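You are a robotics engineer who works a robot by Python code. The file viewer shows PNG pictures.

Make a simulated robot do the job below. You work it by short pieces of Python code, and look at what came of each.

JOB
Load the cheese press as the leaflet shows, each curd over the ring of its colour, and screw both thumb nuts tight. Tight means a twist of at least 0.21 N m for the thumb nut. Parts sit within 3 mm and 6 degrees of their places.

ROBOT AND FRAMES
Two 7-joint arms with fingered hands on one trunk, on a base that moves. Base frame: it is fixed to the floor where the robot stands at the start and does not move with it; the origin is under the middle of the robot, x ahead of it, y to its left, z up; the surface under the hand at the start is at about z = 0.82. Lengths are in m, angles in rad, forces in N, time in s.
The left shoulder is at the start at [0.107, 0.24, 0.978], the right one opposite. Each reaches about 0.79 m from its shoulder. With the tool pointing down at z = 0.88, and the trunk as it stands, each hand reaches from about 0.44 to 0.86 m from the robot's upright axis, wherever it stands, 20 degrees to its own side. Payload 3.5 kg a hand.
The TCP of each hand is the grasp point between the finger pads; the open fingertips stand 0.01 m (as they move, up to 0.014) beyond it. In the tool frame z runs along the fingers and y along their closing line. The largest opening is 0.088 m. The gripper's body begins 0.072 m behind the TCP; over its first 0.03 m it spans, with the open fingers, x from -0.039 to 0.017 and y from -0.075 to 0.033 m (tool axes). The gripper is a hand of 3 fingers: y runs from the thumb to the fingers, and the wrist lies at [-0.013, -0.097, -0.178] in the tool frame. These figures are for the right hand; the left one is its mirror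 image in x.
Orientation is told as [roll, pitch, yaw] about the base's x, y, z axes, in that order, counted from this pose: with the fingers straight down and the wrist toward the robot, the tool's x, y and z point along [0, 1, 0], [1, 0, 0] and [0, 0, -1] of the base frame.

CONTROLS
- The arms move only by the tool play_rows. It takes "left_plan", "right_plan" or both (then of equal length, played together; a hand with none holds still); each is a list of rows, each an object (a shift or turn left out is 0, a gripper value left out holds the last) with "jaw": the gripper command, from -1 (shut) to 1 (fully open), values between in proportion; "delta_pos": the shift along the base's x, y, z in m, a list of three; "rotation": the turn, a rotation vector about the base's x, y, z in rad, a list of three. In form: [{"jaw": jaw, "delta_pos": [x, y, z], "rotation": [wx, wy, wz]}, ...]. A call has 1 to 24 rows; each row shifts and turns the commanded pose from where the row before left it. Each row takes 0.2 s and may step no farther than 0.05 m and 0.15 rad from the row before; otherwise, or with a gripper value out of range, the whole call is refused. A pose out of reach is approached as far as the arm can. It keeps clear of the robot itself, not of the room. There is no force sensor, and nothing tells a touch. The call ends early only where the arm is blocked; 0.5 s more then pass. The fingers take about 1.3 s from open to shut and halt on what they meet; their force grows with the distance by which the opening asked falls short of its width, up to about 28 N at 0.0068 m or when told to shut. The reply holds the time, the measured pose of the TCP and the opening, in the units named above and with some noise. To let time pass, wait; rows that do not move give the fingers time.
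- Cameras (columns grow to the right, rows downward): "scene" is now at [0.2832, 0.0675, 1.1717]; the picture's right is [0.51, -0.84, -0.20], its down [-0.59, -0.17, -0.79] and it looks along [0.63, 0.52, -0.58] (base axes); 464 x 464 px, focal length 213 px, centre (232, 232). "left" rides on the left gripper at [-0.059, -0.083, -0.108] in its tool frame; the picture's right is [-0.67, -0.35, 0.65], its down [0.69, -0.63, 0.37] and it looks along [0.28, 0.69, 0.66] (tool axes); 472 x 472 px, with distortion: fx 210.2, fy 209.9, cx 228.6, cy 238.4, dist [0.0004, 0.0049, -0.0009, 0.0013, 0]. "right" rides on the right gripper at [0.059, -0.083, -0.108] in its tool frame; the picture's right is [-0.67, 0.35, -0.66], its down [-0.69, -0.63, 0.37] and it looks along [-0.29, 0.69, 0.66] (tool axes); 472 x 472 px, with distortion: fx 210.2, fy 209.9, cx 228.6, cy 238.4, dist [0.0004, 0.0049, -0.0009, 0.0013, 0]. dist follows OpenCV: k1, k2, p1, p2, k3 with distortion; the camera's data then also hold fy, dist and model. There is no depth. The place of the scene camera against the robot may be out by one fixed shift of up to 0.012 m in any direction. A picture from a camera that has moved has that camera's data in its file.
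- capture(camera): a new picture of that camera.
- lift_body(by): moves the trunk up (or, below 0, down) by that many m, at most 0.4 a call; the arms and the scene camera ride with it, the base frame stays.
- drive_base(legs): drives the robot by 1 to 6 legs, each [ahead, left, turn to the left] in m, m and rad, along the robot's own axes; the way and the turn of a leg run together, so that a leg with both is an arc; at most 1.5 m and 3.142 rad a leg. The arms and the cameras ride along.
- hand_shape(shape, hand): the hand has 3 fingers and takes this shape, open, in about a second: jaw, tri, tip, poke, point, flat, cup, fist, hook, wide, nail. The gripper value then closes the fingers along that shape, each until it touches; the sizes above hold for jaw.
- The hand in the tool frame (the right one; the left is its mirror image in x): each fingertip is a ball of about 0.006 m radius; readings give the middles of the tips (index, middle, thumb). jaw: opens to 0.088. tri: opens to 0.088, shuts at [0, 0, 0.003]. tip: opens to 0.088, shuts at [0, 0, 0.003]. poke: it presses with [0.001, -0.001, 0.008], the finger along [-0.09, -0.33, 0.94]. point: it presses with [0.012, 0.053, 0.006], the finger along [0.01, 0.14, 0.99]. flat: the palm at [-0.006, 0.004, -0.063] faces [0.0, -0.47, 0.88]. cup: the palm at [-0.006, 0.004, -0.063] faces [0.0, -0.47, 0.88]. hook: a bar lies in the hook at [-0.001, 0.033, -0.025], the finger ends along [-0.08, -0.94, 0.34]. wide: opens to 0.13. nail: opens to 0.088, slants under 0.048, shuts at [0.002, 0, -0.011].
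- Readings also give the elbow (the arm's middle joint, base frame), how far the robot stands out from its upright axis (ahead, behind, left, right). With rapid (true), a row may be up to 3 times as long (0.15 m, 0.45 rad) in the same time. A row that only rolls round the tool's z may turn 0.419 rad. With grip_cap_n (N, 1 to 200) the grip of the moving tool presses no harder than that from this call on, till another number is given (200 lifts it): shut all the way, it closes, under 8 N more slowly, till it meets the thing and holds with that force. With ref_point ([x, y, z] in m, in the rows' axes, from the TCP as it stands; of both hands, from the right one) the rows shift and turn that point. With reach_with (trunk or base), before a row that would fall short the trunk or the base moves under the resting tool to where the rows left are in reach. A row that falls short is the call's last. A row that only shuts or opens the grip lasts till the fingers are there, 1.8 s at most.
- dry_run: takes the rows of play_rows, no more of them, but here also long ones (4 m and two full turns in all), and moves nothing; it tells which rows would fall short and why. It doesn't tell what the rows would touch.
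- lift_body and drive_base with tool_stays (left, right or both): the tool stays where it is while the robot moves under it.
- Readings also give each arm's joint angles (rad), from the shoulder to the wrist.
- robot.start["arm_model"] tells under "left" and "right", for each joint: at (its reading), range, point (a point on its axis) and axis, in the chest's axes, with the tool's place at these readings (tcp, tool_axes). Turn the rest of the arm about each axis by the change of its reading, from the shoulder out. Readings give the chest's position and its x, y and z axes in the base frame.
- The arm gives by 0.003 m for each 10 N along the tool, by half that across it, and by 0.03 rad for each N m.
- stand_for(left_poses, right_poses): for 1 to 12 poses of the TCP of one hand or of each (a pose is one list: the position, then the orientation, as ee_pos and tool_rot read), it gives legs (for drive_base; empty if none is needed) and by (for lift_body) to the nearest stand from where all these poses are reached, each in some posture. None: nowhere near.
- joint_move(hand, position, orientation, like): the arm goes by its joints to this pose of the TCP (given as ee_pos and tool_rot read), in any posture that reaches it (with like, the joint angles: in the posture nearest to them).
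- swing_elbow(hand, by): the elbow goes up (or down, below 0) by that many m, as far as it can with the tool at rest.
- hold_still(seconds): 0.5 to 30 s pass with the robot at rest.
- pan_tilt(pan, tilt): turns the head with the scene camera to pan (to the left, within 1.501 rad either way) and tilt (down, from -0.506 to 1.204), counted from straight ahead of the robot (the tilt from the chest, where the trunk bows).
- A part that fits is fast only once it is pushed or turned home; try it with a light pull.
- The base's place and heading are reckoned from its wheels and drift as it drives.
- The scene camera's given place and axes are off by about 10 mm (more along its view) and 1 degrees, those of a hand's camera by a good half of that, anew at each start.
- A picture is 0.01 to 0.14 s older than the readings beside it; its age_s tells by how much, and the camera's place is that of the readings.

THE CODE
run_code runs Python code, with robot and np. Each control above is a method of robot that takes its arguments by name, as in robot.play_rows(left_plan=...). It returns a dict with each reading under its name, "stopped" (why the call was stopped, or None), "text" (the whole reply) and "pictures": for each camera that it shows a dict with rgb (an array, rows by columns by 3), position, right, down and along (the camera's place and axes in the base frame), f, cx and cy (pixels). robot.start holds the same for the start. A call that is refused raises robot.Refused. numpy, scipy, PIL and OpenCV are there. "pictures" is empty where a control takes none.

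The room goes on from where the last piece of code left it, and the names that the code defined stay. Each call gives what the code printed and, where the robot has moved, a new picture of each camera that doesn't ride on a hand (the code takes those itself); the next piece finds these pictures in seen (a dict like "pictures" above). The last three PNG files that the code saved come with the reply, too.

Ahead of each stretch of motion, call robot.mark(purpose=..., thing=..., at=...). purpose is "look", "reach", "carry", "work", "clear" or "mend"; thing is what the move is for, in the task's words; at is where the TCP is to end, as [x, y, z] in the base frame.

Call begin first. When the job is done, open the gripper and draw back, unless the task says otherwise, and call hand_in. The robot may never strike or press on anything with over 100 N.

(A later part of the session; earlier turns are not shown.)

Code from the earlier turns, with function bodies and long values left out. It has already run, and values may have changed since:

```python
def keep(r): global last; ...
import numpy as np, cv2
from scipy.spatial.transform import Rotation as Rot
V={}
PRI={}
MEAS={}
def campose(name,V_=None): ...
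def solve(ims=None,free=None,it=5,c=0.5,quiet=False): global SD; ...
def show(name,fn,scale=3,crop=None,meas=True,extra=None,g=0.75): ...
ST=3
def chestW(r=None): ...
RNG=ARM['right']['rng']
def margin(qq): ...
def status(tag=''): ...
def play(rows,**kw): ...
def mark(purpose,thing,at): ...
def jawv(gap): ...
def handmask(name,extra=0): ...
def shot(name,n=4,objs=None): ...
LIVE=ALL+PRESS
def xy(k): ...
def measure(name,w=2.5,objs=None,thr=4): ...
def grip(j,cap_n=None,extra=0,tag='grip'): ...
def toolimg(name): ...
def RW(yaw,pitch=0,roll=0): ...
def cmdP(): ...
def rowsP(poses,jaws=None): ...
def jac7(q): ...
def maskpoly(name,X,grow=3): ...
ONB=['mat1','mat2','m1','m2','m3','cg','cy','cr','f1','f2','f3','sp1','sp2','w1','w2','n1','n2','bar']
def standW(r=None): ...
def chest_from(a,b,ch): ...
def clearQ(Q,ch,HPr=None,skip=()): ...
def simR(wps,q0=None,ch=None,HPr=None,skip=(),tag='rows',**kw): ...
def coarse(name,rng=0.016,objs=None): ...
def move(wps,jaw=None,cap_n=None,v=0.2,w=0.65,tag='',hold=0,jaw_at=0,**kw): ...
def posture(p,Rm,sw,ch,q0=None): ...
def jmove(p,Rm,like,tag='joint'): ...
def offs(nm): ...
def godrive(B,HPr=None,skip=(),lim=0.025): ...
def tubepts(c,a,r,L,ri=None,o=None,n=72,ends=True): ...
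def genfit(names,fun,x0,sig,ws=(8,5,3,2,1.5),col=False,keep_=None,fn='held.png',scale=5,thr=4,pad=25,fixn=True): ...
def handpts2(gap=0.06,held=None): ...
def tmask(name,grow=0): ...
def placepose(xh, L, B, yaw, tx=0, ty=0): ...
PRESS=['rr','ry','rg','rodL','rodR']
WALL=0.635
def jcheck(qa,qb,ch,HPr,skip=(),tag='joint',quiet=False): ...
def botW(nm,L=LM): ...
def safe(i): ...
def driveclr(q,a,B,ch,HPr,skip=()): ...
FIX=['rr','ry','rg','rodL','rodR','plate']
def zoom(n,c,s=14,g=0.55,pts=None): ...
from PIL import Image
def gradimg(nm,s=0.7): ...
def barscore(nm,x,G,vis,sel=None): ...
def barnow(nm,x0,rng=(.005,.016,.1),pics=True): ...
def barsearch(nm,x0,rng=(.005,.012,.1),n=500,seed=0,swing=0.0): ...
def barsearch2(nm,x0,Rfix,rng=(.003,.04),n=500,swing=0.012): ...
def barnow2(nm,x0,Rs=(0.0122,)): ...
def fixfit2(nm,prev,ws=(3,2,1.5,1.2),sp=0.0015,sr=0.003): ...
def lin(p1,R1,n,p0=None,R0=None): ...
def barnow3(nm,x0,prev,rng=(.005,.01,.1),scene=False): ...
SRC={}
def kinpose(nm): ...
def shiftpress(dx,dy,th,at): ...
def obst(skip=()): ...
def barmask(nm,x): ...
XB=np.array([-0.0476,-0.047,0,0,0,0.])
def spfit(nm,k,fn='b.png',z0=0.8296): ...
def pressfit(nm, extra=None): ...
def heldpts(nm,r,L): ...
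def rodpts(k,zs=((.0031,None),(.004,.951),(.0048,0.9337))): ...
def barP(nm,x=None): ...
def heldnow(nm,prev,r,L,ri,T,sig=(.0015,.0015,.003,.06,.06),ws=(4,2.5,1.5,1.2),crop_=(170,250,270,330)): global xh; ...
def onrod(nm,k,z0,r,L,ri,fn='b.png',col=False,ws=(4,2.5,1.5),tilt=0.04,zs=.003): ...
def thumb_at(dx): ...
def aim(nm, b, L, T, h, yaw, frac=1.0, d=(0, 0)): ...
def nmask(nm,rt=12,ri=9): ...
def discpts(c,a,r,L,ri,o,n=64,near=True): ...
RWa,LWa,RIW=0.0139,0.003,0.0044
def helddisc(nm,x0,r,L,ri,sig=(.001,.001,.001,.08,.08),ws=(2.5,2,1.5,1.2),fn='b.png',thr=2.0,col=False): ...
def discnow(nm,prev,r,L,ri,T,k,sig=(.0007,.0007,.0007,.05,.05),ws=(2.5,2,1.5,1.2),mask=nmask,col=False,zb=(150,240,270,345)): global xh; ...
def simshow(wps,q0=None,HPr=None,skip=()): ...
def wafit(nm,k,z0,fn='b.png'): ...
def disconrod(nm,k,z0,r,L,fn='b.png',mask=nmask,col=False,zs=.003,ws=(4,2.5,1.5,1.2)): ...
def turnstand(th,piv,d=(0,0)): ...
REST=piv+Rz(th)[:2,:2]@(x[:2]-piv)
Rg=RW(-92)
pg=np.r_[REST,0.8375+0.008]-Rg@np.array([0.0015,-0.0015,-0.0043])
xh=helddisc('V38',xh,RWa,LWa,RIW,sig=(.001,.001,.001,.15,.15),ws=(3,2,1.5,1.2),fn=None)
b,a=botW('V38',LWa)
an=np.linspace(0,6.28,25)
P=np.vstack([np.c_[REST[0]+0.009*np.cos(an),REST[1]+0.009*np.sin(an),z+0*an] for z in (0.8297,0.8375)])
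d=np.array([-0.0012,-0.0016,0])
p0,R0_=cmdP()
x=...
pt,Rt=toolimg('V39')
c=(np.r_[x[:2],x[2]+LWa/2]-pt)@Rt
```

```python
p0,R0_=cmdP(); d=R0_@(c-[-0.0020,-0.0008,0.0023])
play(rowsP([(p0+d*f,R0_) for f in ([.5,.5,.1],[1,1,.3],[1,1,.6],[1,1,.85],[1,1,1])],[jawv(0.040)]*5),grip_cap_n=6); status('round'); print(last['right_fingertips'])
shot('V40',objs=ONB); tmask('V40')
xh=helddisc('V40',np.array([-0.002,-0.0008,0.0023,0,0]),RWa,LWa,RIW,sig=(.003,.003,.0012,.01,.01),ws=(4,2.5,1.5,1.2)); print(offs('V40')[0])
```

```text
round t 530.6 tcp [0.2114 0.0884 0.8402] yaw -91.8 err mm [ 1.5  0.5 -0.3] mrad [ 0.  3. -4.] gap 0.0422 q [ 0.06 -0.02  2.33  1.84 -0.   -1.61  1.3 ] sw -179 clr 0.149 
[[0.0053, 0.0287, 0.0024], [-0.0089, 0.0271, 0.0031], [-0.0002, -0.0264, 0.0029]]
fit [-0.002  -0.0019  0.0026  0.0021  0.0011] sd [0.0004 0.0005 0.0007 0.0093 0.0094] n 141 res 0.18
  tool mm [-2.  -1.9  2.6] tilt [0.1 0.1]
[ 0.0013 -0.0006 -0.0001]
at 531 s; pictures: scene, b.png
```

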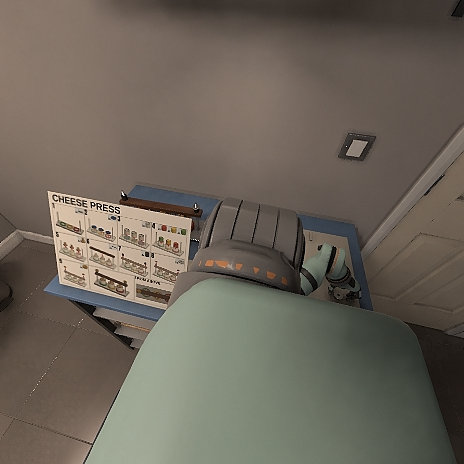

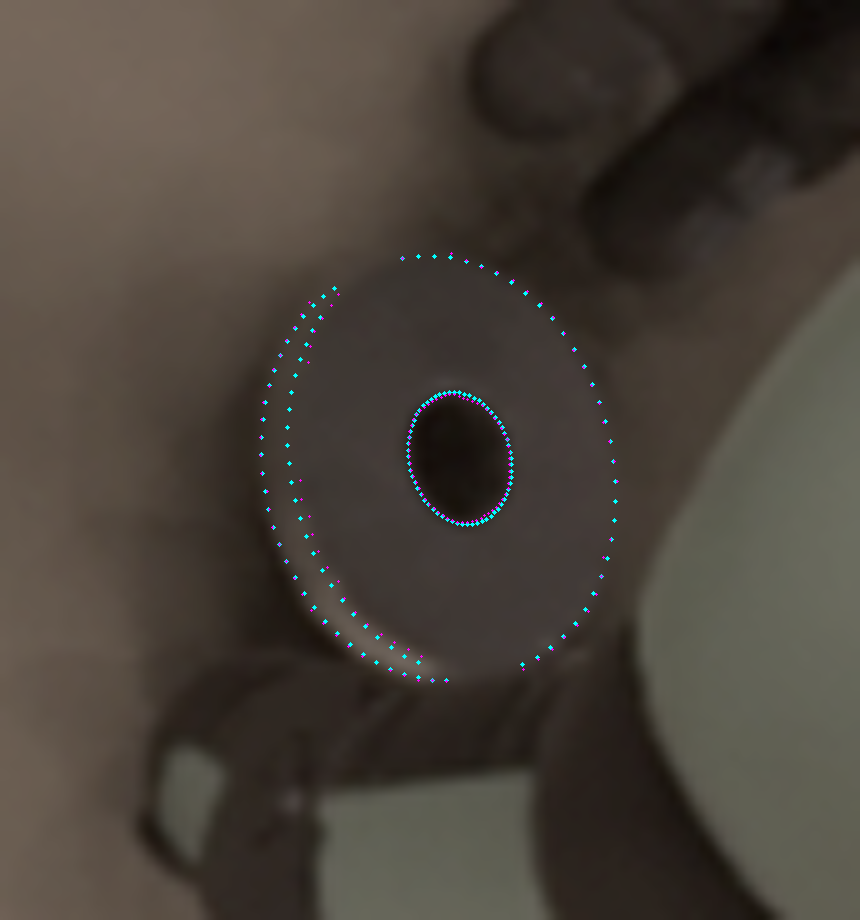

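```python
grip(-1,6,extra=1)
p0,R0_=cmdP(); mark('carry','washer',np.r_[xy('rodL'),0.96])
move([(p0+[0,0,0.01],R0_,0.04),(p0+[0.01,0.01,0.035],R0_)],v=0.1,tag='lifted'); print(last['right_fingertips'])
shot('V41',objs=ONB); tmask('V41')
xh=helddisc('V41',xh,RWa,LWa,RIW,sig=(.002,.002,.002,.15,.15),ws=(4,2.5,1.5,1.2))
```

```text
grip t 532.1 tcp [0.2112 0.0887 0.8402] yaw -91.8 err mm [ 1.3  0.8 -0.3] mrad [ 0.  3. -4.] gap 0.0219 q [ 0.06 -0.02  2.33  1.84 -0.   -1.61  1.3 ] sw -179 clr 0.149 
   tips [[0.0045, 0.0158, 0.0022], [-0.009, 0.0176, 0.0031], [0.0004, -0.0169, 0.0017]]
lifted t 533.4 tcp [0.2213 0.0955 0.8744] yaw -91.6 err mm [ 1.4 -2.4 -1.1] mrad [ 0.  3. -6.] gap 0.0195 q [ 0.09  0.04  2.34  1.93  0.   -1.73  1.28] sw -174 clr 0.133 
[[0.0051, 0.0146, 0.0038], [-0.0089, 0.0158, 0.0035], [0.0005, -0.0169, 0.0022]]
fit [-0.0017 -0.0006  0.0012  0.0135  0.023 ] sd [0.0007 0.0008 0.0012 0.0376 0.0283] n 110 res 0.23
  tool mm [-1.7 -0.6  1.2] tilt [0.8 1.3]
at 533 s; pictures: scene, b.png
```

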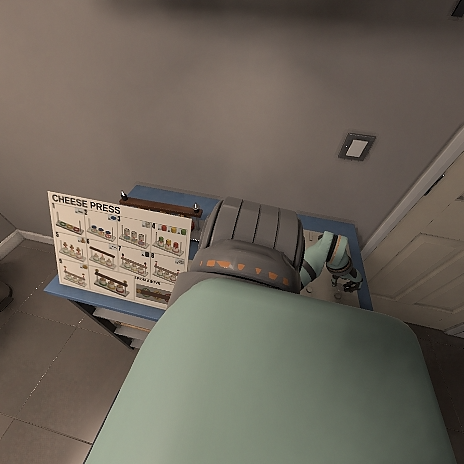

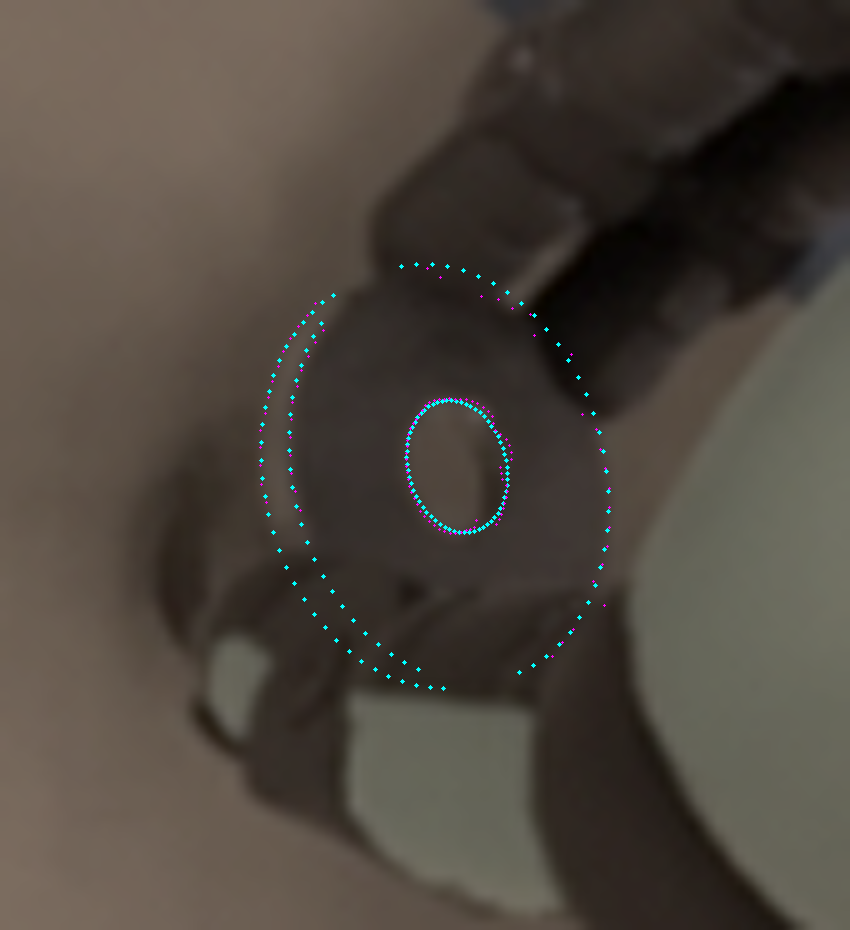

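```python
HNt=handpts2(0.036)
def sweep(p,y0,y1,q,ch,HPr,skip,step=10):
    Rc,pc=ch; out=[]
    for yw in np.arange(y0,y1+np.sign(y1-y0)*1e-6,np.sign(y1-y0)*step/2):
        Rm=RW(yw)
        for k in range(5):
            t,Rr,J=jac7(q); e=np.r_[(p-pc)@Rc-t,Rot.from_matrix(Rc.T@Rm@Rr.T).as_rotvec()]; Ji=J.T@np.linalg.inv(J@J.T+1e-5*np.eye(6)); dq=Ji@e
            g=np.maximum(0,RNG[:,0]+0.25-q-dq)-np.maximum(0,q+dq-RNG[:,1]+0.25)
            if np.abs(g).max()>0:
                nv=np.linalg.svd(J)[2][-1]; a=np.abs(g)>0; dq=dq+nv*np.clip((g@nv)/((nv[a]**2).sum()+0.003),-0.06,0.06)
            q=q+dq
        c,d,P,sw=clearQ(q[None],ch,HPr,skip); X=p+HPr[0]@Rm.T
        out.append(np.r_[yw,c[0],d[0],(WALL-X[:,0]-HPr[1]).min(),margin(q),sw[0],np.linalg.norm(e[:3]),q])
    return np.array(out)
a=standW(); ch=chestW()
for k,ys in (('rodL',(0.50,0.56,0.62)),('rodR',(0.27,0.33,0.39))):
  for y in ys:
    c2=chest_from(a,np.array([a[0]+0.037*(y-a[1]),y,a[2]]),ch); p_=np.r_[xy(k),0.97]
    q,ok=posture(p_,RW(0),95,c2); o=sweep(p_,0,220,q,c2,HNt,('rodL','rodR','bar')); o2=sweep(p_,0,-50,q,c2,HNt,('rodL','rodR','bar')); o=np.vstack([o2[::-1],o[1:]])
    print(k,y)
    for r in o[::4]: print('   yaw %4.0f leaf %.3f wall %.3f mg %.2f sw %4.0f e %.4f'%(r[0],r[1],r[3],r[4],r[5],r[6]),r[7:].round(2))
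```

```text
.221 mg 0.90 sw   84 e 0.0000 [ 0.16  1.41 -0.37  1.23  1.96 -0.79 -0.22]
   yaw  110 leaf 0.076 wall 0.200 mg 0.65 sw   95 e 0.0000 [ 0.26  1.29 -0.28  1.    2.22 -1.15 -0.68]
   yaw  130 leaf 0.066 wall 0.186 mg 0.52 sw  106 e 0.0000 [ 0.5   1.18 -0.29  0.66  2.34 -1.57 -1.  ]
   yaw  150 leaf 0.084 wall 0.179 mg 0.06 sw  -60 e 0.0390 [ 0.88  1.05 -0.33  0.09  2.28 -2.01 -1.33]
   yaw  170 leaf 0.094 wall 0.164 mg -7.72 sw -106 e 0.4071 [-1.85  3.    8.02 -0.89 10.58 -3.57 -6.59]
   yaw  190 leaf 0.122 wall 0.143 mg -39.07 sw  -43 e 0.1525 [ 42.04   2.66  34.31  18.67  -2.87  14.78 -25.39]
   yaw  210 leaf 0.242 wall 0.133 mg -46.36 sw   80 e 0.9315 [ 49.33  40.55 -10.48  20.43  -7.98 -15.1    7.95]
rodL 0.56
   yaw  -50 leaf -0.032 wall 0.219 mg 0.25 sw  178 e 0.0001 [ 0.57  0.48  0.65  1.2   0.43 -2.61  2.61]
   yaw  -30 leaf -0.016 wall 0.210 mg 0.18 sw  128 e 0.0004 [ 0.29  0.91  0.04  1.39  1.27 -2.55  2.82]
   yaw  -10 leaf 0.052 wall 0.207 mg 0.48 sw   97 e 0.0000 [ 0.2   1.26 -0.3   1.55  1.31 -2.    2.52]
   yaw   10 leaf 0.043 wall 0.205 mg 0.86 sw   91 e 0.0000 [ 0.04  1.35 -0.24  1.65  1.16 -1.65  2.13]
   yaw   30 leaf 0.033 wall 0.205 mg 0.83 sw   84 e 0.0000 [-0.11  1.42 -0.17  1.69  1.08 -1.28  1.74]
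   yaw   50 leaf 0.037 wall 0.211 mg 0.86 sw   78 e 0.0000 [-0.23  1.49 -0.13  1.66  1.12 -0.9   1.27]
   yaw   70 leaf 0.055 wall 0.215 mg 0.89 sw   71 e 0.0000 [-0.27  1.56 -0.17  1.57  1.44 -0.59  0.58]
   yaw   90 leaf 0.083 wall 0.221 mg 0.90 sw   79 e 0.0000 [-0.23  1.45 -0.08  1.42  1.96 -0.72 -0.23]
   yaw  110 leaf 0.083 wall 0.200 mg 0.64 sw   92 e 0.0000 [-0.09  1.33 -0.02  1.23  2.22 -1.1  -0.67]
   yaw  130 leaf 0.070 wall 0.186 mg 0.49 sw  100 e 0.0000 [ 0.12  1.27 -0.07  0.99  2.38 -1.49 -0.95]
   yaw  150 leaf 0.065 wall 0.179 mg 0.40 sw  107 e 0.0000 [ 0.38  1.21 -0.16  0.7   2.46 -1.9  -1.16]
   yaw  170 leaf 0.078 wall 0.164 mg 0.16 sw  -84 e 0.0060 [ 0.78  1.11 -0.41  0.19  2.49 -2.27 -1.46]
   yaw  190 leaf 0.076 wall 0.143 mg -0.94 sw   99 e 0.0692 [ 0.95  1.01  2.4   0.02  0.68 -3.8  -0.51]
   yaw  210 leaf 0.073 wall 0.133 mg -0.13 sw  128 e 0.0705 [ 0.82  1.03 -0.18  0.26  2.52 -2.99 -1.43]
rodL 0.62
   yaw  -50 leaf -0.043 wall 0.219 mg 0.10 sw  177 e 0.0000 [ 0.41  0.41  0.73  1.47  0.53 -2.76  2.6 ]
   yaw  -30 leaf -0.029 wall 0.210 mg 0.11 sw  130 e 0.0003 [ 0.07  0.87  0.23  1.63  1.35 -2.7   2.89]
   yaw  -10 leaf 0.052 wall 0.207 mg 0.45 sw   96 e 0.0000 [-0.12  1.27 -0.04  1.75  1.3  -2.02  2.55]
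   yaw   10 leaf 0.043 wall 0.205 mg 0.69 sw   92 e 0.0000 [-0.3   1.31  0.06  1.82  1.12 -1.67  2.13]
   yaw   30 leaf 0.033 wall 0.205 mg 0.67 sw   87 e 0.0000 [-0.47  1.33  0.17  1.84  1.02 -1.3   1.7 ]
   yaw   50 leaf 0.037 wall 0.211 mg 0.55 sw   82 e 0.0000 [-0.6   1.37  0.24  1.8   1.07 -0.93  1.2 ]
   yaw   70 leaf 0.055 wall 0.215 mg 0.46 sw   72 e 0.0000 [-0.69  1.47  0.23  1.7   1.39 -0.59  0.55]
   yaw   90 leaf 0.083 wall 0.221 mg 0.56 sw   79 e 0.0000 [-0.59  1.4   0.24  1.56  1.95 -0.71 -0.28]
   yaw  110 leaf 0.088 wall 0.200 mg 0.64 sw   89 e 0.0000 [-0.42  1.31  0.24  1.39  2.23 -1.08 -0.7 ]
   yaw  130 leaf 0.077 wall 0.186 mg 0.46 sw   95 e 0.0000 [-0.22  1.29  0.16  1.19  2.41 -1.45 -0.96]
   yaw  150 leaf 0.072 wall 0.179 mg 0.34 sw   99 e 0.0000 [ 0.01  1.28  0.03  0.99  2.52 -1.81 -1.15]
   yaw  170 leaf 0.069 wall 0.164 mg 0.27 sw  103 e 0.0000 [ 0.24  1.25 -0.1   0.8   2.59 -2.17 -1.29]
   yaw  190 leaf 0.065 wall 0.143 mg 0.25 sw  109 e 0.0000 [ 0.43  1.19 -0.17  0.65  2.61 -2.52 -1.39]
   yaw  210 leaf 0.073 wall 0.133 mg 0.18 sw  100 e 0.0000 [ 0.56  1.2  -0.43  0.61  2.68 -2.64 -1.61]
rodR 0.27
   yaw  -50 leaf -0.008 wall 0.215 mg 0.25 sw  167 e 0.0001 [ 0.56  0.6   0.51  1.08  0.63 -2.61  2.72]
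   yaw  -30 leaf 0.048 wall 0.206 mg 0.22 sw  115 e 0.0004 [ 0.35  1.05 -0.16  1.3   1.33 -2.36  2.78]
   yaw  -10 leaf 0.056 wall 0.202 mg 0.56 sw   97 e 0.0000 [ 0.25  1.26 -0.33  1.46  1.28 -1.94  2.45]
   yaw   10 leaf 0.048 wall 0.200 mg 0.93 sw   91 e 0.0000 [ 0.1   1.35 -0.28  1.57  1.16 -1.6   2.07]
   yaw   30 leaf 0.038 wall 0.201 mg 0.91 sw   84 e 0.0000 [-0.05  1.42 -0.22  1.61  1.09 -1.24  1.67]
   yaw   50 leaf 0.042 wall 0.207 mg 0.94 sw   78 e 0.0000 [-0.16  1.49 -0.19  1.58  1.16 -0.88  1.19]
   yaw   70 leaf 0.059 wall 0.210 mg 0.97 sw   74 e 0.0000 [-0.18  1.52 -0.21  1.48  1.52 -0.62  0.47]
   yaw   90 leaf 0.093 wall 0.216 mg 0.88 sw   84 e 0.0000 [-0.14  1.41 -0.09  1.32  1.99 -0.81 -0.28]
   yaw  110 leaf 0.132 wall 0.196 mg 0.64 sw   95 e 0.0000 [ 0.01  1.3  -0.04  1.11  2.22 -1.18 -0.7 ]
   yaw  130 leaf 0.150 wall 0.181 mg 0.50 sw  104 e 0.0000 [ 0.24  1.24 -0.09  0.84  2.36 -1.58 -0.98]
   yaw  150 leaf 0.129 wall 0.175 mg 0.36 sw  115 e 0.0000 [ 0.6   1.15 -0.2   0.39  2.38 -2.01 -1.25]
   yaw  170 leaf 0.164 wall 0.159 mg -1.31 sw  -11 e 0.0389 [ 1.52  1.47  0.   -1.28  0.55 -1.19 -2.87]
   yaw  190 leaf 0.299 wall 0.138 mg -15.92 sw -126 e 0.3002 [-17.07   0.16  10.44   4.7  -18.15   5.35   9.82]
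   yaw  210 leaf 0.342 wall 0.129 mg -47.85 sw  -53 e 0.4325 [-49.   -16.15  49.32  -6.4   -6.12  25.07 -15.2 ]
rodR 0.33
   yaw  -50 leaf -0.037 wall 0.215 mg 0.19 sw  176 e 0.0000 [ 0.44  0.46  0.72  1.38  0.48 -2.67  2.55]
   yaw  -30 leaf 0.033 wall 0.206 mg 0.20 sw  126 e 0.0004 [ 0.1   0.93  0.18  1.54  1.3  -2.57  2.8 ]
   yaw  -10 leaf 0.056 wall 0.202 mg 0.52 sw   96 e 0.0000 [-0.07  1.27 -0.07  1.67  1.28 -1.97  2.48]
   yaw   10 leaf 0.048 wall 0.200 mg 0.76 sw   91 e 0.0000 [-0.25  1.32  0.03  1.75  1.12 -1.62  2.08]
   yaw   30 leaf 0.038 wall 0.201 mg 0.74 sw   87 e 0.0000 [-0.41  1.35  0.13  1.77  1.04 -1.26  1.65]
   yaw   50 leaf 0.042 wall 0.207 mg 0.61 sw   81 e 0.0000 [-0.54  1.39  0.19  1.72  1.11 -0.9   1.14]
   yaw   70 leaf 0.059 wall 0.210 mg 0.55 sw   74 e 0.0000 [-0.6   1.47  0.17  1.62  1.48 -0.6   0.44]
   yaw   90 leaf 0.093 wall 0.216 mg 0.66 sw   83 e 0.0000 [-0.49  1.37  0.21  1.47  1.97 -0.79 -0.31]
   yaw  110 leaf 0.132 wall 0.196 mg 0.63 sw   93 e 0.0000 [-0.32  1.29  0.21  1.29  2.23 -1.16 -0.72]
   yaw  130 leaf 0.150 wall 0.181 mg 0.46 sw   99 e 0.0000 [-0.11  1.27  0.13  1.07  2.4  -1.53 -0.97]
   yaw  150 leaf 0.141 wall 0.175 mg 0.36 sw  104 e 0.0000 [ 0.14  1.25  0.01  0.84  2.5  -1.91 -1.16]
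   yaw  170 leaf 0.117 wall 0.159 mg 0.33 sw  110 e 0.0000 [ 0.41  1.2  -0.13  0.58  2.54 -2.28 -1.32]
   yaw  190 leaf 0.088 wall 0.138 mg 0.19 sw  116 e 0.0012 [ 0.72  1.13 -0.29  0.23  2.45 -2.55 -1.6 ]
   yaw  210 leaf 0.096 wall 0.129 mg -0.09 sw  -58 e 0.0078 [ 0.96  1.05 -0.35 -0.05  2.06 -2.54 -2.08]
rodR 0.39
   yaw  -50 leaf -0.048 wall 0.215 mg 0.02 sw  172 e 0.0000 [ 0.27  0.44  0.76  1.6   0.7  -2.85  2.63]
   yaw  -30 leaf 0.030 wall 0.206 mg 0.18 sw  125 e 0.0003 [-0.12  0.89  0.33  1.74  1.34 -2.62  2.82]
   yaw  -10 leaf 0.056 wall 0.202 mg 0.53 sw   95 e 0.0000 [-0.37  1.24  0.17  1.84  1.25 -1.96  2.47]
   yaw   10 leaf 0.048 wall 0.200 mg 0.61 sw   92 e 0.0000 [-0.54  1.23  0.28  1.9   1.07 -1.61  2.03]
   yaw   30 leaf 0.038 wall 0.201 mg 0.47 sw   89 e 0.0000 [-0.68  1.22  0.38  1.9   1.   -1.25  1.57]
   yaw   50 leaf 0.042 wall 0.207 mg 0.35 sw   83 e 0.0000 [-0.8   1.26  0.43  1.84  1.09 -0.89  1.06]
   yaw   70 leaf 0.059 wall 0.210 mg 0.25 sw   73 e 0.0000 [-0.9   1.37  0.42  1.72  1.49 -0.57  0.35]
   yaw   90 leaf 0.093 wall 0.216 mg 0.38 sw   81 e 0.0000 [-0.77  1.29  0.43  1.58  2.01 -0.77 -0.4 ]
   yaw  110 leaf 0.132 wall 0.196 mg 0.55 sw   89 e 0.0000 [-0.6   1.25  0.41  1.41  2.27 -1.14 -0.78]
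   yaw  130 leaf 0.150 wall 0.181 mg 0.41 sw   93 e 0.0000 [-0.41  1.27  0.32  1.23  2.45 -1.48 -1.03]
   yaw  150 leaf 0.141 wall 0.175 mg 0.29 sw   95 e 0.0000 [-0.2   1.29  0.18  1.05  2.57 -1.83 -1.2 ]
   yaw  170 leaf 0.131 wall 0.159 mg 0.25 sw  103 e 0.0000 [ 0.02  1.26  0.1   0.9   2.61 -2.21 -1.29]
   yaw  190 leaf 0.102 wall 0.138 mg 0.21 sw  111 e 0.0000 [ 0.19  1.2   0.07  0.8   2.65 -2.62 -1.31]
   yaw  210 leaf 0.106 wall 0.129 mg 0.14 sw   97 e 0.0000 [ 0.29  1.28 -0.25  0.8   2.72 -2.62 -1.6 ]
at 533 s; pictures: none, as the robot has not moved
```

```python
for y in (0.49,0.585,0.34):
    c2=chest_from(a,np.array([a[0]+0.037*(y-a[1]),y,a[2]]),ch)
    for k in ('n2','n1'):
        res=[]
        for yw in range(-120,61,15):
            for sw in range(90,181,15):
                q,ok=posture(np.r_[xy(k),0.84],RW(yw),sw,c2)
                if ok:
                    c_,d_,P_,s_=clearQ(q[None],c2,HNt,(k,)); res.append((min(c_[0]/0.04,margin(q)/0.3,d_[0]/0.025,1.3),yw,sw,round(c_[0],3),round(d_[0],3),round(margin(q),2)))
        res.sort(reverse=True); print(y,k,[(round(float(r[0]),2),)+tuple(map(float,r[1:])) for r in res[:4]])
```

```text
0.49 n2 [(1.3, 60.0, 180.0, 0.077, 0.033, 0.43), (1.3, -60.0, 135.0, 0.059, 0.039, 0.43), (1.26, -75.0, 150.0, 0.056, 0.036, 0.38), (1.22, 45.0, 180.0, 0.081, 0.04, 0.36)]
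0.49 n1 [(1.3, -120.0, 90.0, 0.066, 0.033, 0.45), (1.19, -105.0, 90.0, 0.05, 0.03, 0.44), (1.12, 60.0, 120.0, 0.11, 0.042, 0.34), (1.11, 60.0, 135.0, 0.11, 0.042, 0.33)]
0.585 n2 [(1.3, 60.0, 165.0, 0.075, 0.033, 0.46), (1.3, 60.0, 150.0, 0.122, 0.033, 0.4), (1.3, 45.0, 165.0, 0.078, 0.04, 0.39), (1.24, 60.0, 135.0, 0.158, 0.033, 0.37)]
0.585 n1 [(1.11, 60.0, 120.0, 0.11, 0.042, 0.33), (1.11, 60.0, 165.0, 0.056, 0.042, 0.33), (1.01, -120.0, 105.0, 0.04, 0.033, 0.35), (0.97, 60.0, 135.0, 0.11, 0.042, 0.29)]
0.34 n2 [(1.3, 60.0, 135.0, 0.191, 0.033, 0.47), (1.3, 45.0, 135.0, 0.161, 0.04, 0.43), (1.3, 30.0, 135.0, 0.132, 0.048, 0.43), (1.3, 15.0, 135.0, 0.106, 0.057, 0.45)]
0.34 n1 [(1.3, 60.0, 150.0, 0.11, 0.042, 0.47), (1.3, 60.0, 135.0, 0.11, 0.042, 0.58), (1.3, 60.0, 120.0, 0.11, 0.042, 0.46), (1.3, 45.0, 150.0, 0.081, 0.049, 0.45)]
at 533 s; pictures: none, as the robot has not moved
```

```python
HJ=handpts2(0.02,np.array([[-0.002+0.014*np.cos(t),0.014*np.sin(t),0.004] for t in np.arange(0,6.2,0.8)]))
qa=np.array(last['right_joint angles']); B=np.array([a[0]+0.037*(0.585-a[1]),0.585,a[2]]); c2=chest_from(a,B,ch); T=np.r_[xy('rodL'),V['tip_z']]
for wp,yw,sw in (([0.38,0.38,1.03],-20,105),([0.38,0.42,1.03],-15,100),([0.39,0.40,1.03],-20,115),([0.39,0.36,1.03],-25,110)):
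    qb,ok=posture(np.array(wp),RW(yw),sw,ch); i=jcheck(qa,qb,ch,HJ); print('   drive',driveclr(qb,a,B,ch,HJ).round(3))
    simR([(T+[0.003,-0.02,0.05],RW(0)),(T+[0,0,0.045],RW(0)),(T+[0,0,-0.016],RW(0))],q0=qb,ch=c2,HPr=HJ,skip=('rodL','bar'))
```

```text
joint leaf 0.127 obj 0.187 wall 0.135 tilt 33 len 0.66 dev 0.201 dq 1.41 zmin 0.873 zmax 1.135 margin 0.13 [-1.02  0.71  0.93  2.21  1.24 -1.99  2.15]
   drive [0.085 0.052]
rows leaf 0.009 obj 0.044 (end 0.062) margin 0.25 j1 sw 111>114 [-0.03  1.04  0.08  1.67  1.06 -2.    2.19]
joint leaf 0.106 obj 0.175 wall 0.119 tilt 37 len 0.75 dev 0.232 dq 1.48 zmin 0.873 zmax 1.161 margin 0.13 [-1.02  0.85  0.86  2.19  1.25 -1.93  2.19]
   drive [0.089 0.045]
rows leaf 0.026 obj 0.047 (end 0.062) margin 0.25 j1 sw 106>108 [-0.03  1.11  0.02  1.67  1.1  -1.95  2.24]
joint leaf 0.126 obj 0.179 wall 0.139 tilt 29 len 0.61 dev 0.179 dq 1.40 zmin 0.873 zmax 1.108 margin 0.30 [-0.85  0.69  0.94  2.16  1.24 -2.15  2.13]
   drive [0.067 0.045]
rows leaf 0.002 obj 0.044 (end 0.062) margin 0.33 j1 sw 114>116 [-0.02  1.01  0.1   1.67  1.04 -2.01  2.17]
joint leaf 0.133 obj 0.191 wall 0.142 tilt 30 len 0.60 dev 0.175 dq 1.36 zmin 0.873 zmax 1.114 margin 0.19 [-0.96  0.65  0.98  2.16  1.25 -2.07  2.15]
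   drive [0.084 0.063]
rows leaf 0.006 obj 0.044 (end 0.062) margin 0.25 j1 sw 112>115 [-0.02  1.03  0.09  1.67  1.05 -2.    2.18]
at 533 s; pictures: none, as the robot has not moved
```

```python
xx=xh.copy(); xx[3:]*=0.5; pp,Rp=placepose(xx,LWa,T+[0,0,0.011],0)
for wp,yw,sw in (([0.39,0.37,1.03],-25,115),([0.39,0.36,1.04],-20,118)):
    q1,ok=posture(np.array(wp),RW(yw),sw,ch); i=jcheck(qa,q1,ch,HJ); print('   drive',driveclr(q1,a,B,ch,HJ).round(3))
    for s2 in (80,90):
        q2,ok=posture(pp+[0.003,0,0.04],Rp,s2,c2); jcheck(q1,q2,c2,HJ); simR([(pp,Rp),(pp-[0,0,0.03],Rp)],q0=q2,ch=c2,HPr=HJ,skip=('rodL','bar'))
```

```text
joint leaf 0.133 obj 0.191 wall 0.146 tilt 28 len 0.58 dev 0.166 dq 1.35 zmin 0.873 zmax 1.102 margin 0.27 [-0.88  0.63  0.98  2.16  1.25 -2.16  2.15]
   drive [0.073 0.056]
joint leaf 0.038 obj 0.014 wall 0.185 tilt 11 len 0.39 dev 0.069 dq 1.28 zmin 0.979 zmax 1.030 margin 0.61 [ 0.06  1.59 -0.3   1.75  1.44 -1.76  2.39]
rows leaf 0.045 obj 0.063 (end 0.063) margin 0.60 j7 sw 80>83 [ 0.08  1.42 -0.39  1.67  1.25 -1.71  2.39]
joint leaf 0.039 obj 0.018 wall 0.185 tilt 9 len 0.36 dev 0.053 dq 1.10 zmin 0.983 zmax 1.030 margin 0.63 [-0.01  1.46 -0.12  1.74  1.41 -1.9   2.37]
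rows leaf 0.045 obj 0.063 (end 0.063) margin 0.63 j7 sw 90>92 [ 0.02  1.31 -0.23  1.66  1.21 -1.81  2.34]
joint leaf 0.133 obj 0.201 wall 0.152 tilt 27 len 0.55 dev 0.159 dq 1.28 zmin 0.873 zmax 1.101 margin 0.27 [-0.88  0.58  1.06  2.19  1.23 -2.11  1.97]
   drive [0.08  0.071]
joint leaf 0.036 obj 0.017 wall 0.184 tilt 12 len 0.40 dev 0.070 dq 1.36 zmin 0.983 zmax 1.040 margin 0.61 [ 0.06  1.59 -0.3   1.75  1.44 -1.76  2.39]
rows leaf 0.045 obj 0.063 (end 0.063) margin 0.60 j7 sw 80>83 [ 0.08  1.42 -0.39  1.67  1.25 -1.71  2.39]
joint leaf 0.035 obj 0.017 wall 0.183 tilt 10 len 0.38 dev 0.053 dq 1.18 zmin 0.988 zmax 1.040 margin 0.63 [-0.01  1.46 -0.12  1.74  1.41 -1.9   2.37]
rows leaf 0.045 obj 0.063 (end 0.063) margin 0.63 j7 sw 90>92 [ 0.02  1.31 -0.23  1.66  1.21 -1.81  2.34]
at 533 s; pictures: none, as the robot has not moved
```

```python
w1=np.array([0.39,0.37,1.06]); q1,ok=posture(w1,RW(-25),115,ch); i=jcheck(qa,q1,ch,HJ); assert ok; safe(i)
w2=np.array([0.385,0.86,1.05]); q2,ok=posture(w2,RW(0),88,c2); i=jcheck(q1,q2,c2,HJ); assert ok; safe(i)
jmove(w1,RW(-25),q1); assert last['right_finger_gap']>0.015
godrive(B,HJ); assert last['right_finger_gap']>0.015
ch=chestW(); q2,ok=posture(w2,RW(0),88,ch); i=jcheck(last['right_joint angles'],q2,ch,HJ); assert ok; safe(i)
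jmove(w2,RW(0),q2)
def fullmask(nm,held=None):
    barmask(nm,XB)
    if held is not None: maskpoly(nm,held,3)
    for kk in ('rodL','rodR'):
        c_=np.r_[xy(kk),0.947]; o,Rc_=campose(nm)
        if (c_-o)@Rc_[:,2]>0.06: maskpoly(nm,tubepts(c_,[0,0,1.],0.0145,0.026,None,o)[0],2)
def standpress(nm,held=None,sh=0.004):
    PRI[f'st{ST}_2']=(V[f'st{ST}_2'],sh)
    fullmask(nm,held); coarse(nm,0.012,FIX)
    for w in (5,3,2,1.5): fullmask(nm,held); MEAS[nm]=[]; measure(nm,w,objs=FIX); solve(ims=[nm],free=lambda a_:a_.startswith('i'+nm+'_') or a_.startswith(f'st{ST}_'),it=3,c=max(.4,w/4),quiet=w!=1.5)
    print(standW())
shot('V42',objs=PRESS); standpress('V42',heldpts('V42',RWa,LWa)); show('V42','a.png',2,extra=np.vstack([rodpts(k,((.0031,0.9760),(.0098,.9356))) for k in ('rodL','rodR')]))
tmask('V42'); xh=helddisc('V42',xh,RWa,LWa,RIW,sig=(.001,.001,.001,.1,.1),ws=(3,2,1.5,1.2))
```

```text
joint leaf 0.133 obj 0.213 wall 0.149 tilt 29 len 0.58 dev 0.163 dq 1.39 zmin 0.873 zmax 1.122 margin 0.25 [-0.91  0.68  1.06  2.19  1.39 -2.26  2.21]
joint leaf 0.074 obj 0.060 wall 0.182 tilt 6 len 0.30 dev 0.028 dq 0.86 zmin 1.027 zmax 1.060 margin 0.67 [-0.34  1.5   0.2   1.83  1.44 -1.87  2.33]
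joint t 535.9 tcp [0.3903 0.3683 1.0605] yaw -25.0 err mm [ 0.3 -1.7  0.5] mrad [-1. -6.  0.] gap 0.0194 q [-0.8   0.61  1.1   2.19  1.37 -2.36  2.15] sw 121 clr 0.160 
drive [0.199 0.    0.   ] [0.08  0.083]
robot [-0.2503  0.5823] 87.6 
drove t 538.0 tcp [0.3997 0.5692 1.0593] yaw -25.2 err mm [ 5.5  6.7 -0.7] mrad [-1. -2. -1.] gap 0.0195 q [-0.8   0.61  1.1   2.19  1.37 -2.36  2.15] sw 121 clr 0.078 
joint leaf 0.062 obj 0.065 wall 0.177 tilt 6 len 0.30 dev 0.018 dq 0.89 zmin 1.036 zmax 1.058 margin 0.66 [-0.35  1.5   0.21  1.85  1.44 -1.87  2.34]
joint t 539.8 tcp [0.3854 0.8598 1.0492] yaw 0.1 err mm [ 0.4 -0.2 -0.8] mrad [-0. -4. -2.] gap 0.0195 q [-0.35  1.5   0.19  1.84  1.42 -1.85  2.33] sw 87 clr 0.099 
coarse 3.0 -6.0 3.95
{'V42': (133, 0.47)}
[-0.2474  0.5768 87.6137]
fit [-0.0022 -0.0007  0.0013  0.0376  0.006 ] sd [0.0004 0.0005 0.0007 0.0325 0.0295] n 113 res 0.26
  tool mm [-2.2 -0.7  1.3] tilt [2.2 0.3]
at 540 s; pictures: scene, a.png, b.png
```

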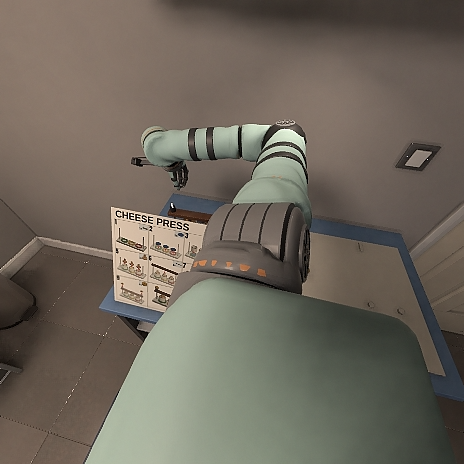

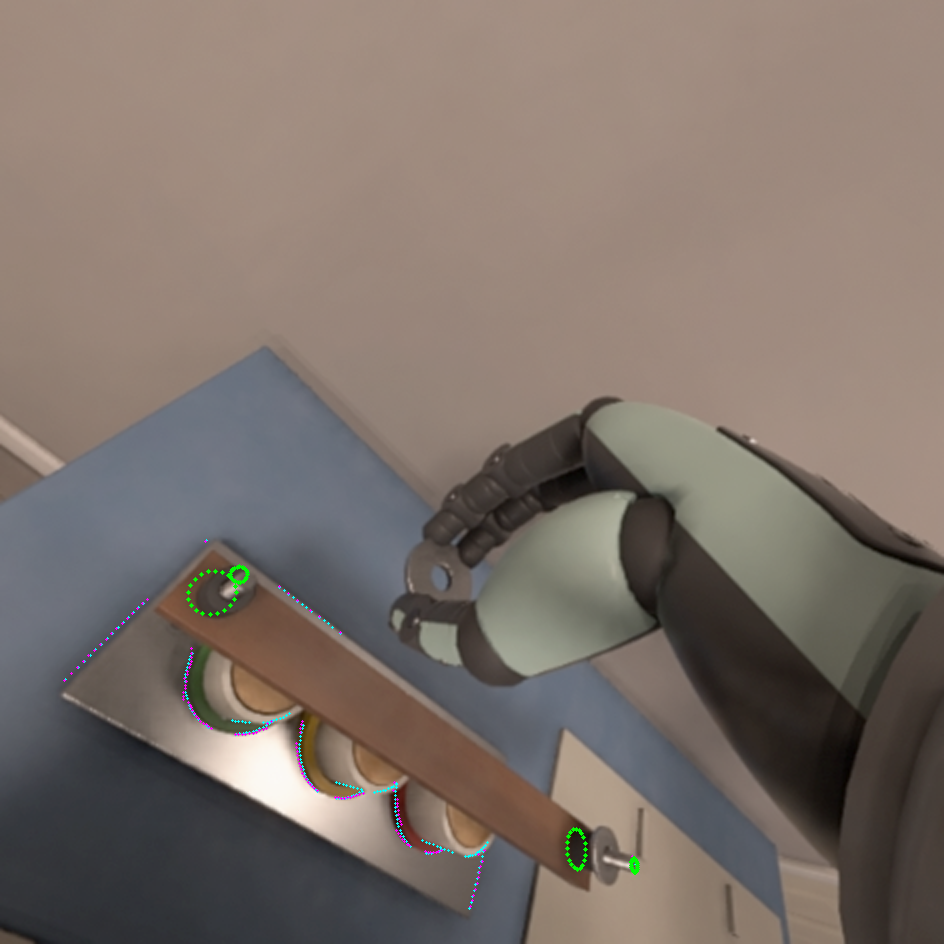

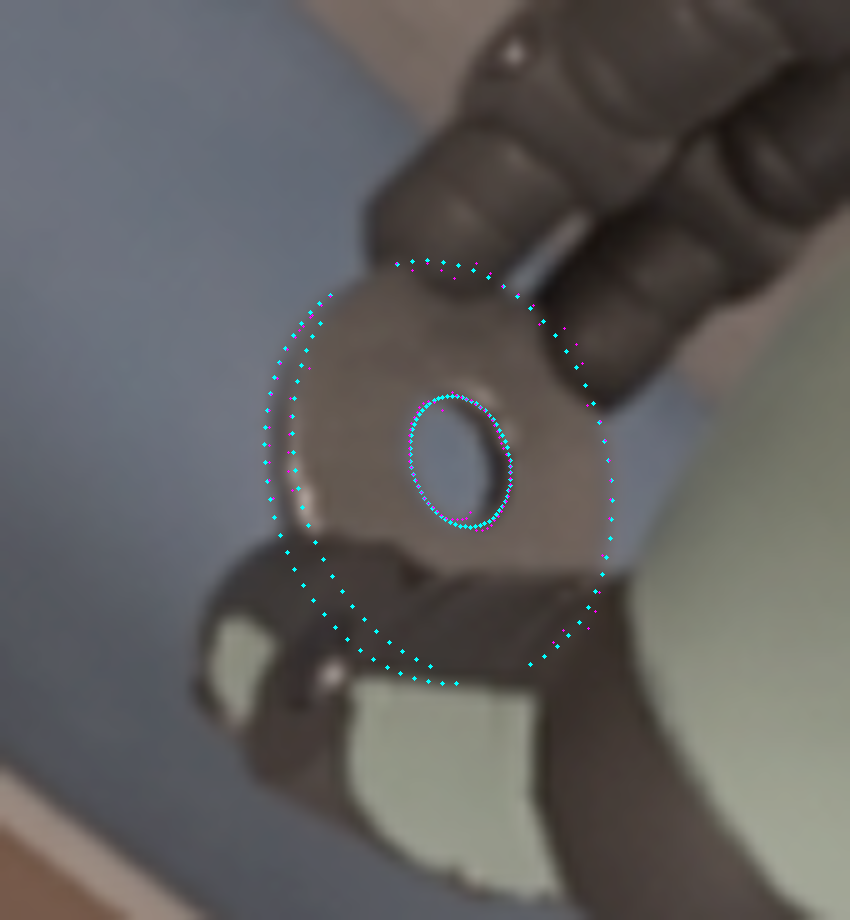

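```python
import inspect
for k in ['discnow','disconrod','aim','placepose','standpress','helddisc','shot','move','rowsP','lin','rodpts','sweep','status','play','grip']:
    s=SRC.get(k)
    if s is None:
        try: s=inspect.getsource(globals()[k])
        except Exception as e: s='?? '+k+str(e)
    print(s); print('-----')
status()
```

```text
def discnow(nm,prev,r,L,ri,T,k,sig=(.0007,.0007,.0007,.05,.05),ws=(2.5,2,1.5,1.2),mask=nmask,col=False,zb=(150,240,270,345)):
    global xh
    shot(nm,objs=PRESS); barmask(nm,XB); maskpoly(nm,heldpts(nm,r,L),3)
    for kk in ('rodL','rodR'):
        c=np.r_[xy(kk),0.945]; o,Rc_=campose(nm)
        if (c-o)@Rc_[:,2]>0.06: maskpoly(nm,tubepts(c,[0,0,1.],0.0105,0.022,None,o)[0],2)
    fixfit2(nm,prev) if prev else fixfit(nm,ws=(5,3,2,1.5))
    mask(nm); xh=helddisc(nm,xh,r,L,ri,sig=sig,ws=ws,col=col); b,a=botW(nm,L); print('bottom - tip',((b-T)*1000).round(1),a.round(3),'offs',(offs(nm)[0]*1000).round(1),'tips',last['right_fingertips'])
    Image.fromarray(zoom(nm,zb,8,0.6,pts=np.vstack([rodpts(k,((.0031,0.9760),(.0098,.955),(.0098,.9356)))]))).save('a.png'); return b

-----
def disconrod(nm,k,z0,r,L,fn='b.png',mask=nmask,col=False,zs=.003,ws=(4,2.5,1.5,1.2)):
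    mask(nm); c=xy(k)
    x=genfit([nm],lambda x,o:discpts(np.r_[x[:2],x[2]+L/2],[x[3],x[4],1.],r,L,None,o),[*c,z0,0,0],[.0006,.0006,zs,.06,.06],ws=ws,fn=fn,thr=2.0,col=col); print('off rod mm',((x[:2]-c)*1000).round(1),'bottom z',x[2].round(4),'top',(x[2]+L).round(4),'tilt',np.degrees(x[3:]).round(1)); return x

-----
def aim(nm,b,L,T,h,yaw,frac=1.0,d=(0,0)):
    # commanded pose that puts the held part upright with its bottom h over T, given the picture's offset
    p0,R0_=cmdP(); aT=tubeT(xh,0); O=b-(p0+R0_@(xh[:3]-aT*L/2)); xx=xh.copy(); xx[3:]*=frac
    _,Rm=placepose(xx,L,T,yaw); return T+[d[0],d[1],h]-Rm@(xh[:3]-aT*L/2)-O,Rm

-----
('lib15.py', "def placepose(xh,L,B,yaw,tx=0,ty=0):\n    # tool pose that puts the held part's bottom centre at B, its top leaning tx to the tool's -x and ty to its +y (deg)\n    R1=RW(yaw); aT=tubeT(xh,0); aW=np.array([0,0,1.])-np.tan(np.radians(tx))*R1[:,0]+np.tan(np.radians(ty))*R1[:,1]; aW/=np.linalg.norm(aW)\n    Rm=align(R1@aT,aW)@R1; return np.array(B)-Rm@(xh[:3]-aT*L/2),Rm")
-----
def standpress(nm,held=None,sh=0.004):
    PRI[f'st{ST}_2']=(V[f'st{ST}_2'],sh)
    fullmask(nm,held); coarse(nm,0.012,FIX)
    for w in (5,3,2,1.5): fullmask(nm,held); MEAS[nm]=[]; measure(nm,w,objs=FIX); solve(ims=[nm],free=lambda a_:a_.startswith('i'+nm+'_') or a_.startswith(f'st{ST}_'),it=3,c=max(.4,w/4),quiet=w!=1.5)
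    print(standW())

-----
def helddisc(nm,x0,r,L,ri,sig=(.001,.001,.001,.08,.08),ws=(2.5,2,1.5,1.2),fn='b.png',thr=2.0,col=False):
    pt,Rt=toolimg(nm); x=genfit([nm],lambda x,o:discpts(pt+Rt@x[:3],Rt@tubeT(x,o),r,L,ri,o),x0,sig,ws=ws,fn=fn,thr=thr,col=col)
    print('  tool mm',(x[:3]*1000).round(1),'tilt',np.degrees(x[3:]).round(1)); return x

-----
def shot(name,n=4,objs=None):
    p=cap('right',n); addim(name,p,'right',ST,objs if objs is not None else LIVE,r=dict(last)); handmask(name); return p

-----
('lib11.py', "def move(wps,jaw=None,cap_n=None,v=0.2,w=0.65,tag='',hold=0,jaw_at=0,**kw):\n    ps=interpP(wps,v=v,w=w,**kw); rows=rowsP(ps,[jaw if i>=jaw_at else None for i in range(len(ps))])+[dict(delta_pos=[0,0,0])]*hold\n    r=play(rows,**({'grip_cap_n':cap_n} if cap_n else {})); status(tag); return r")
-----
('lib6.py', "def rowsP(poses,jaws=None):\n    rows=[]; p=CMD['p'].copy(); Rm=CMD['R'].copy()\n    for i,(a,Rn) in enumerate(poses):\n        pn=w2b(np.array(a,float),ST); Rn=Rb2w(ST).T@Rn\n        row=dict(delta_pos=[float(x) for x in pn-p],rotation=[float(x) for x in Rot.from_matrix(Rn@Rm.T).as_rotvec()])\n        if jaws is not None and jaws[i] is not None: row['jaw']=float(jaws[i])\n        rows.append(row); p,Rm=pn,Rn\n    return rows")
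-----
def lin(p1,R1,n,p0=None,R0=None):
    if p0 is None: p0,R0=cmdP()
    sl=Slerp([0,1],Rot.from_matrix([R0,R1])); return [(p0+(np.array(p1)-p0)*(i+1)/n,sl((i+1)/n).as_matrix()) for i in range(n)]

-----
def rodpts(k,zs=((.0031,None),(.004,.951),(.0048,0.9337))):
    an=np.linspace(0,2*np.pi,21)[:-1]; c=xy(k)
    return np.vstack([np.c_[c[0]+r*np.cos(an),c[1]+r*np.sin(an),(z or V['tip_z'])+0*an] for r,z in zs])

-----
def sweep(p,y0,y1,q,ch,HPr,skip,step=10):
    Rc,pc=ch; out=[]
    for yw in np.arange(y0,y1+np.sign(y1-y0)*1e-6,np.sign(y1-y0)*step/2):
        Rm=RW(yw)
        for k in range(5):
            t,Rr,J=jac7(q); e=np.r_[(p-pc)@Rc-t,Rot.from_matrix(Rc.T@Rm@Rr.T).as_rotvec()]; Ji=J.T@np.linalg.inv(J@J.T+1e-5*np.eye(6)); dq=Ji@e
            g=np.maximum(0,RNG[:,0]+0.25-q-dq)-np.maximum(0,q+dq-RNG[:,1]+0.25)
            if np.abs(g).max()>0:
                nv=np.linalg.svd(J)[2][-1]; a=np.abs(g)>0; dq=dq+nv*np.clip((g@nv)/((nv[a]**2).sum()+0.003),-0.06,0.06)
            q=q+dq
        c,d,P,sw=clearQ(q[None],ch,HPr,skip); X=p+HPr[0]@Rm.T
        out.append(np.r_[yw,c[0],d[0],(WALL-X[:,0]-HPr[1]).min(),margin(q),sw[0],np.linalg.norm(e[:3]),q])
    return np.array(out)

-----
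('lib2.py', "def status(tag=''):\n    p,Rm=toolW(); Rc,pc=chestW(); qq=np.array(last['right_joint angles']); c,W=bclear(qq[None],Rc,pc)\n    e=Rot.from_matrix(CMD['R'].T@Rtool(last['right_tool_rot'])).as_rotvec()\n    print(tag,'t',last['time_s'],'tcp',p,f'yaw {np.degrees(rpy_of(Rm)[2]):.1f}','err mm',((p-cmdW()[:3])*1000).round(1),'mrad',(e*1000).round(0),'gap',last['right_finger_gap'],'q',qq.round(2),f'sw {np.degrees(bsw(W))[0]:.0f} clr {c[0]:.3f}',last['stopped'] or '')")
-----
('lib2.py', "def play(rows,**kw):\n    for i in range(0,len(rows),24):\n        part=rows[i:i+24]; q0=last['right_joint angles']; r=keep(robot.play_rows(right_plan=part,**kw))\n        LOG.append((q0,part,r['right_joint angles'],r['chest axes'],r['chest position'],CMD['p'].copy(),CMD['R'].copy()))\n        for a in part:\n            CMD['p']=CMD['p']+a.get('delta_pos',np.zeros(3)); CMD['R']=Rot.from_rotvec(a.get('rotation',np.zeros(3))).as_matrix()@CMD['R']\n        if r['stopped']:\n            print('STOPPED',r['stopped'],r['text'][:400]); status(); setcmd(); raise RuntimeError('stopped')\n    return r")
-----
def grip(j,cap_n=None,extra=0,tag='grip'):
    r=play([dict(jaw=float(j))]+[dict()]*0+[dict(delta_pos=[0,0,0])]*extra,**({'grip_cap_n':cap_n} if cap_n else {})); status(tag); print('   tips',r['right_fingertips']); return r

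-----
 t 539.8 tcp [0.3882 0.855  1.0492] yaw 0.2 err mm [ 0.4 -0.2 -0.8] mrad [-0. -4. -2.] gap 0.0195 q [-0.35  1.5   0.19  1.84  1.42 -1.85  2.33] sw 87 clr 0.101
at 540 s; pictures: none, as the robot has not moved
```

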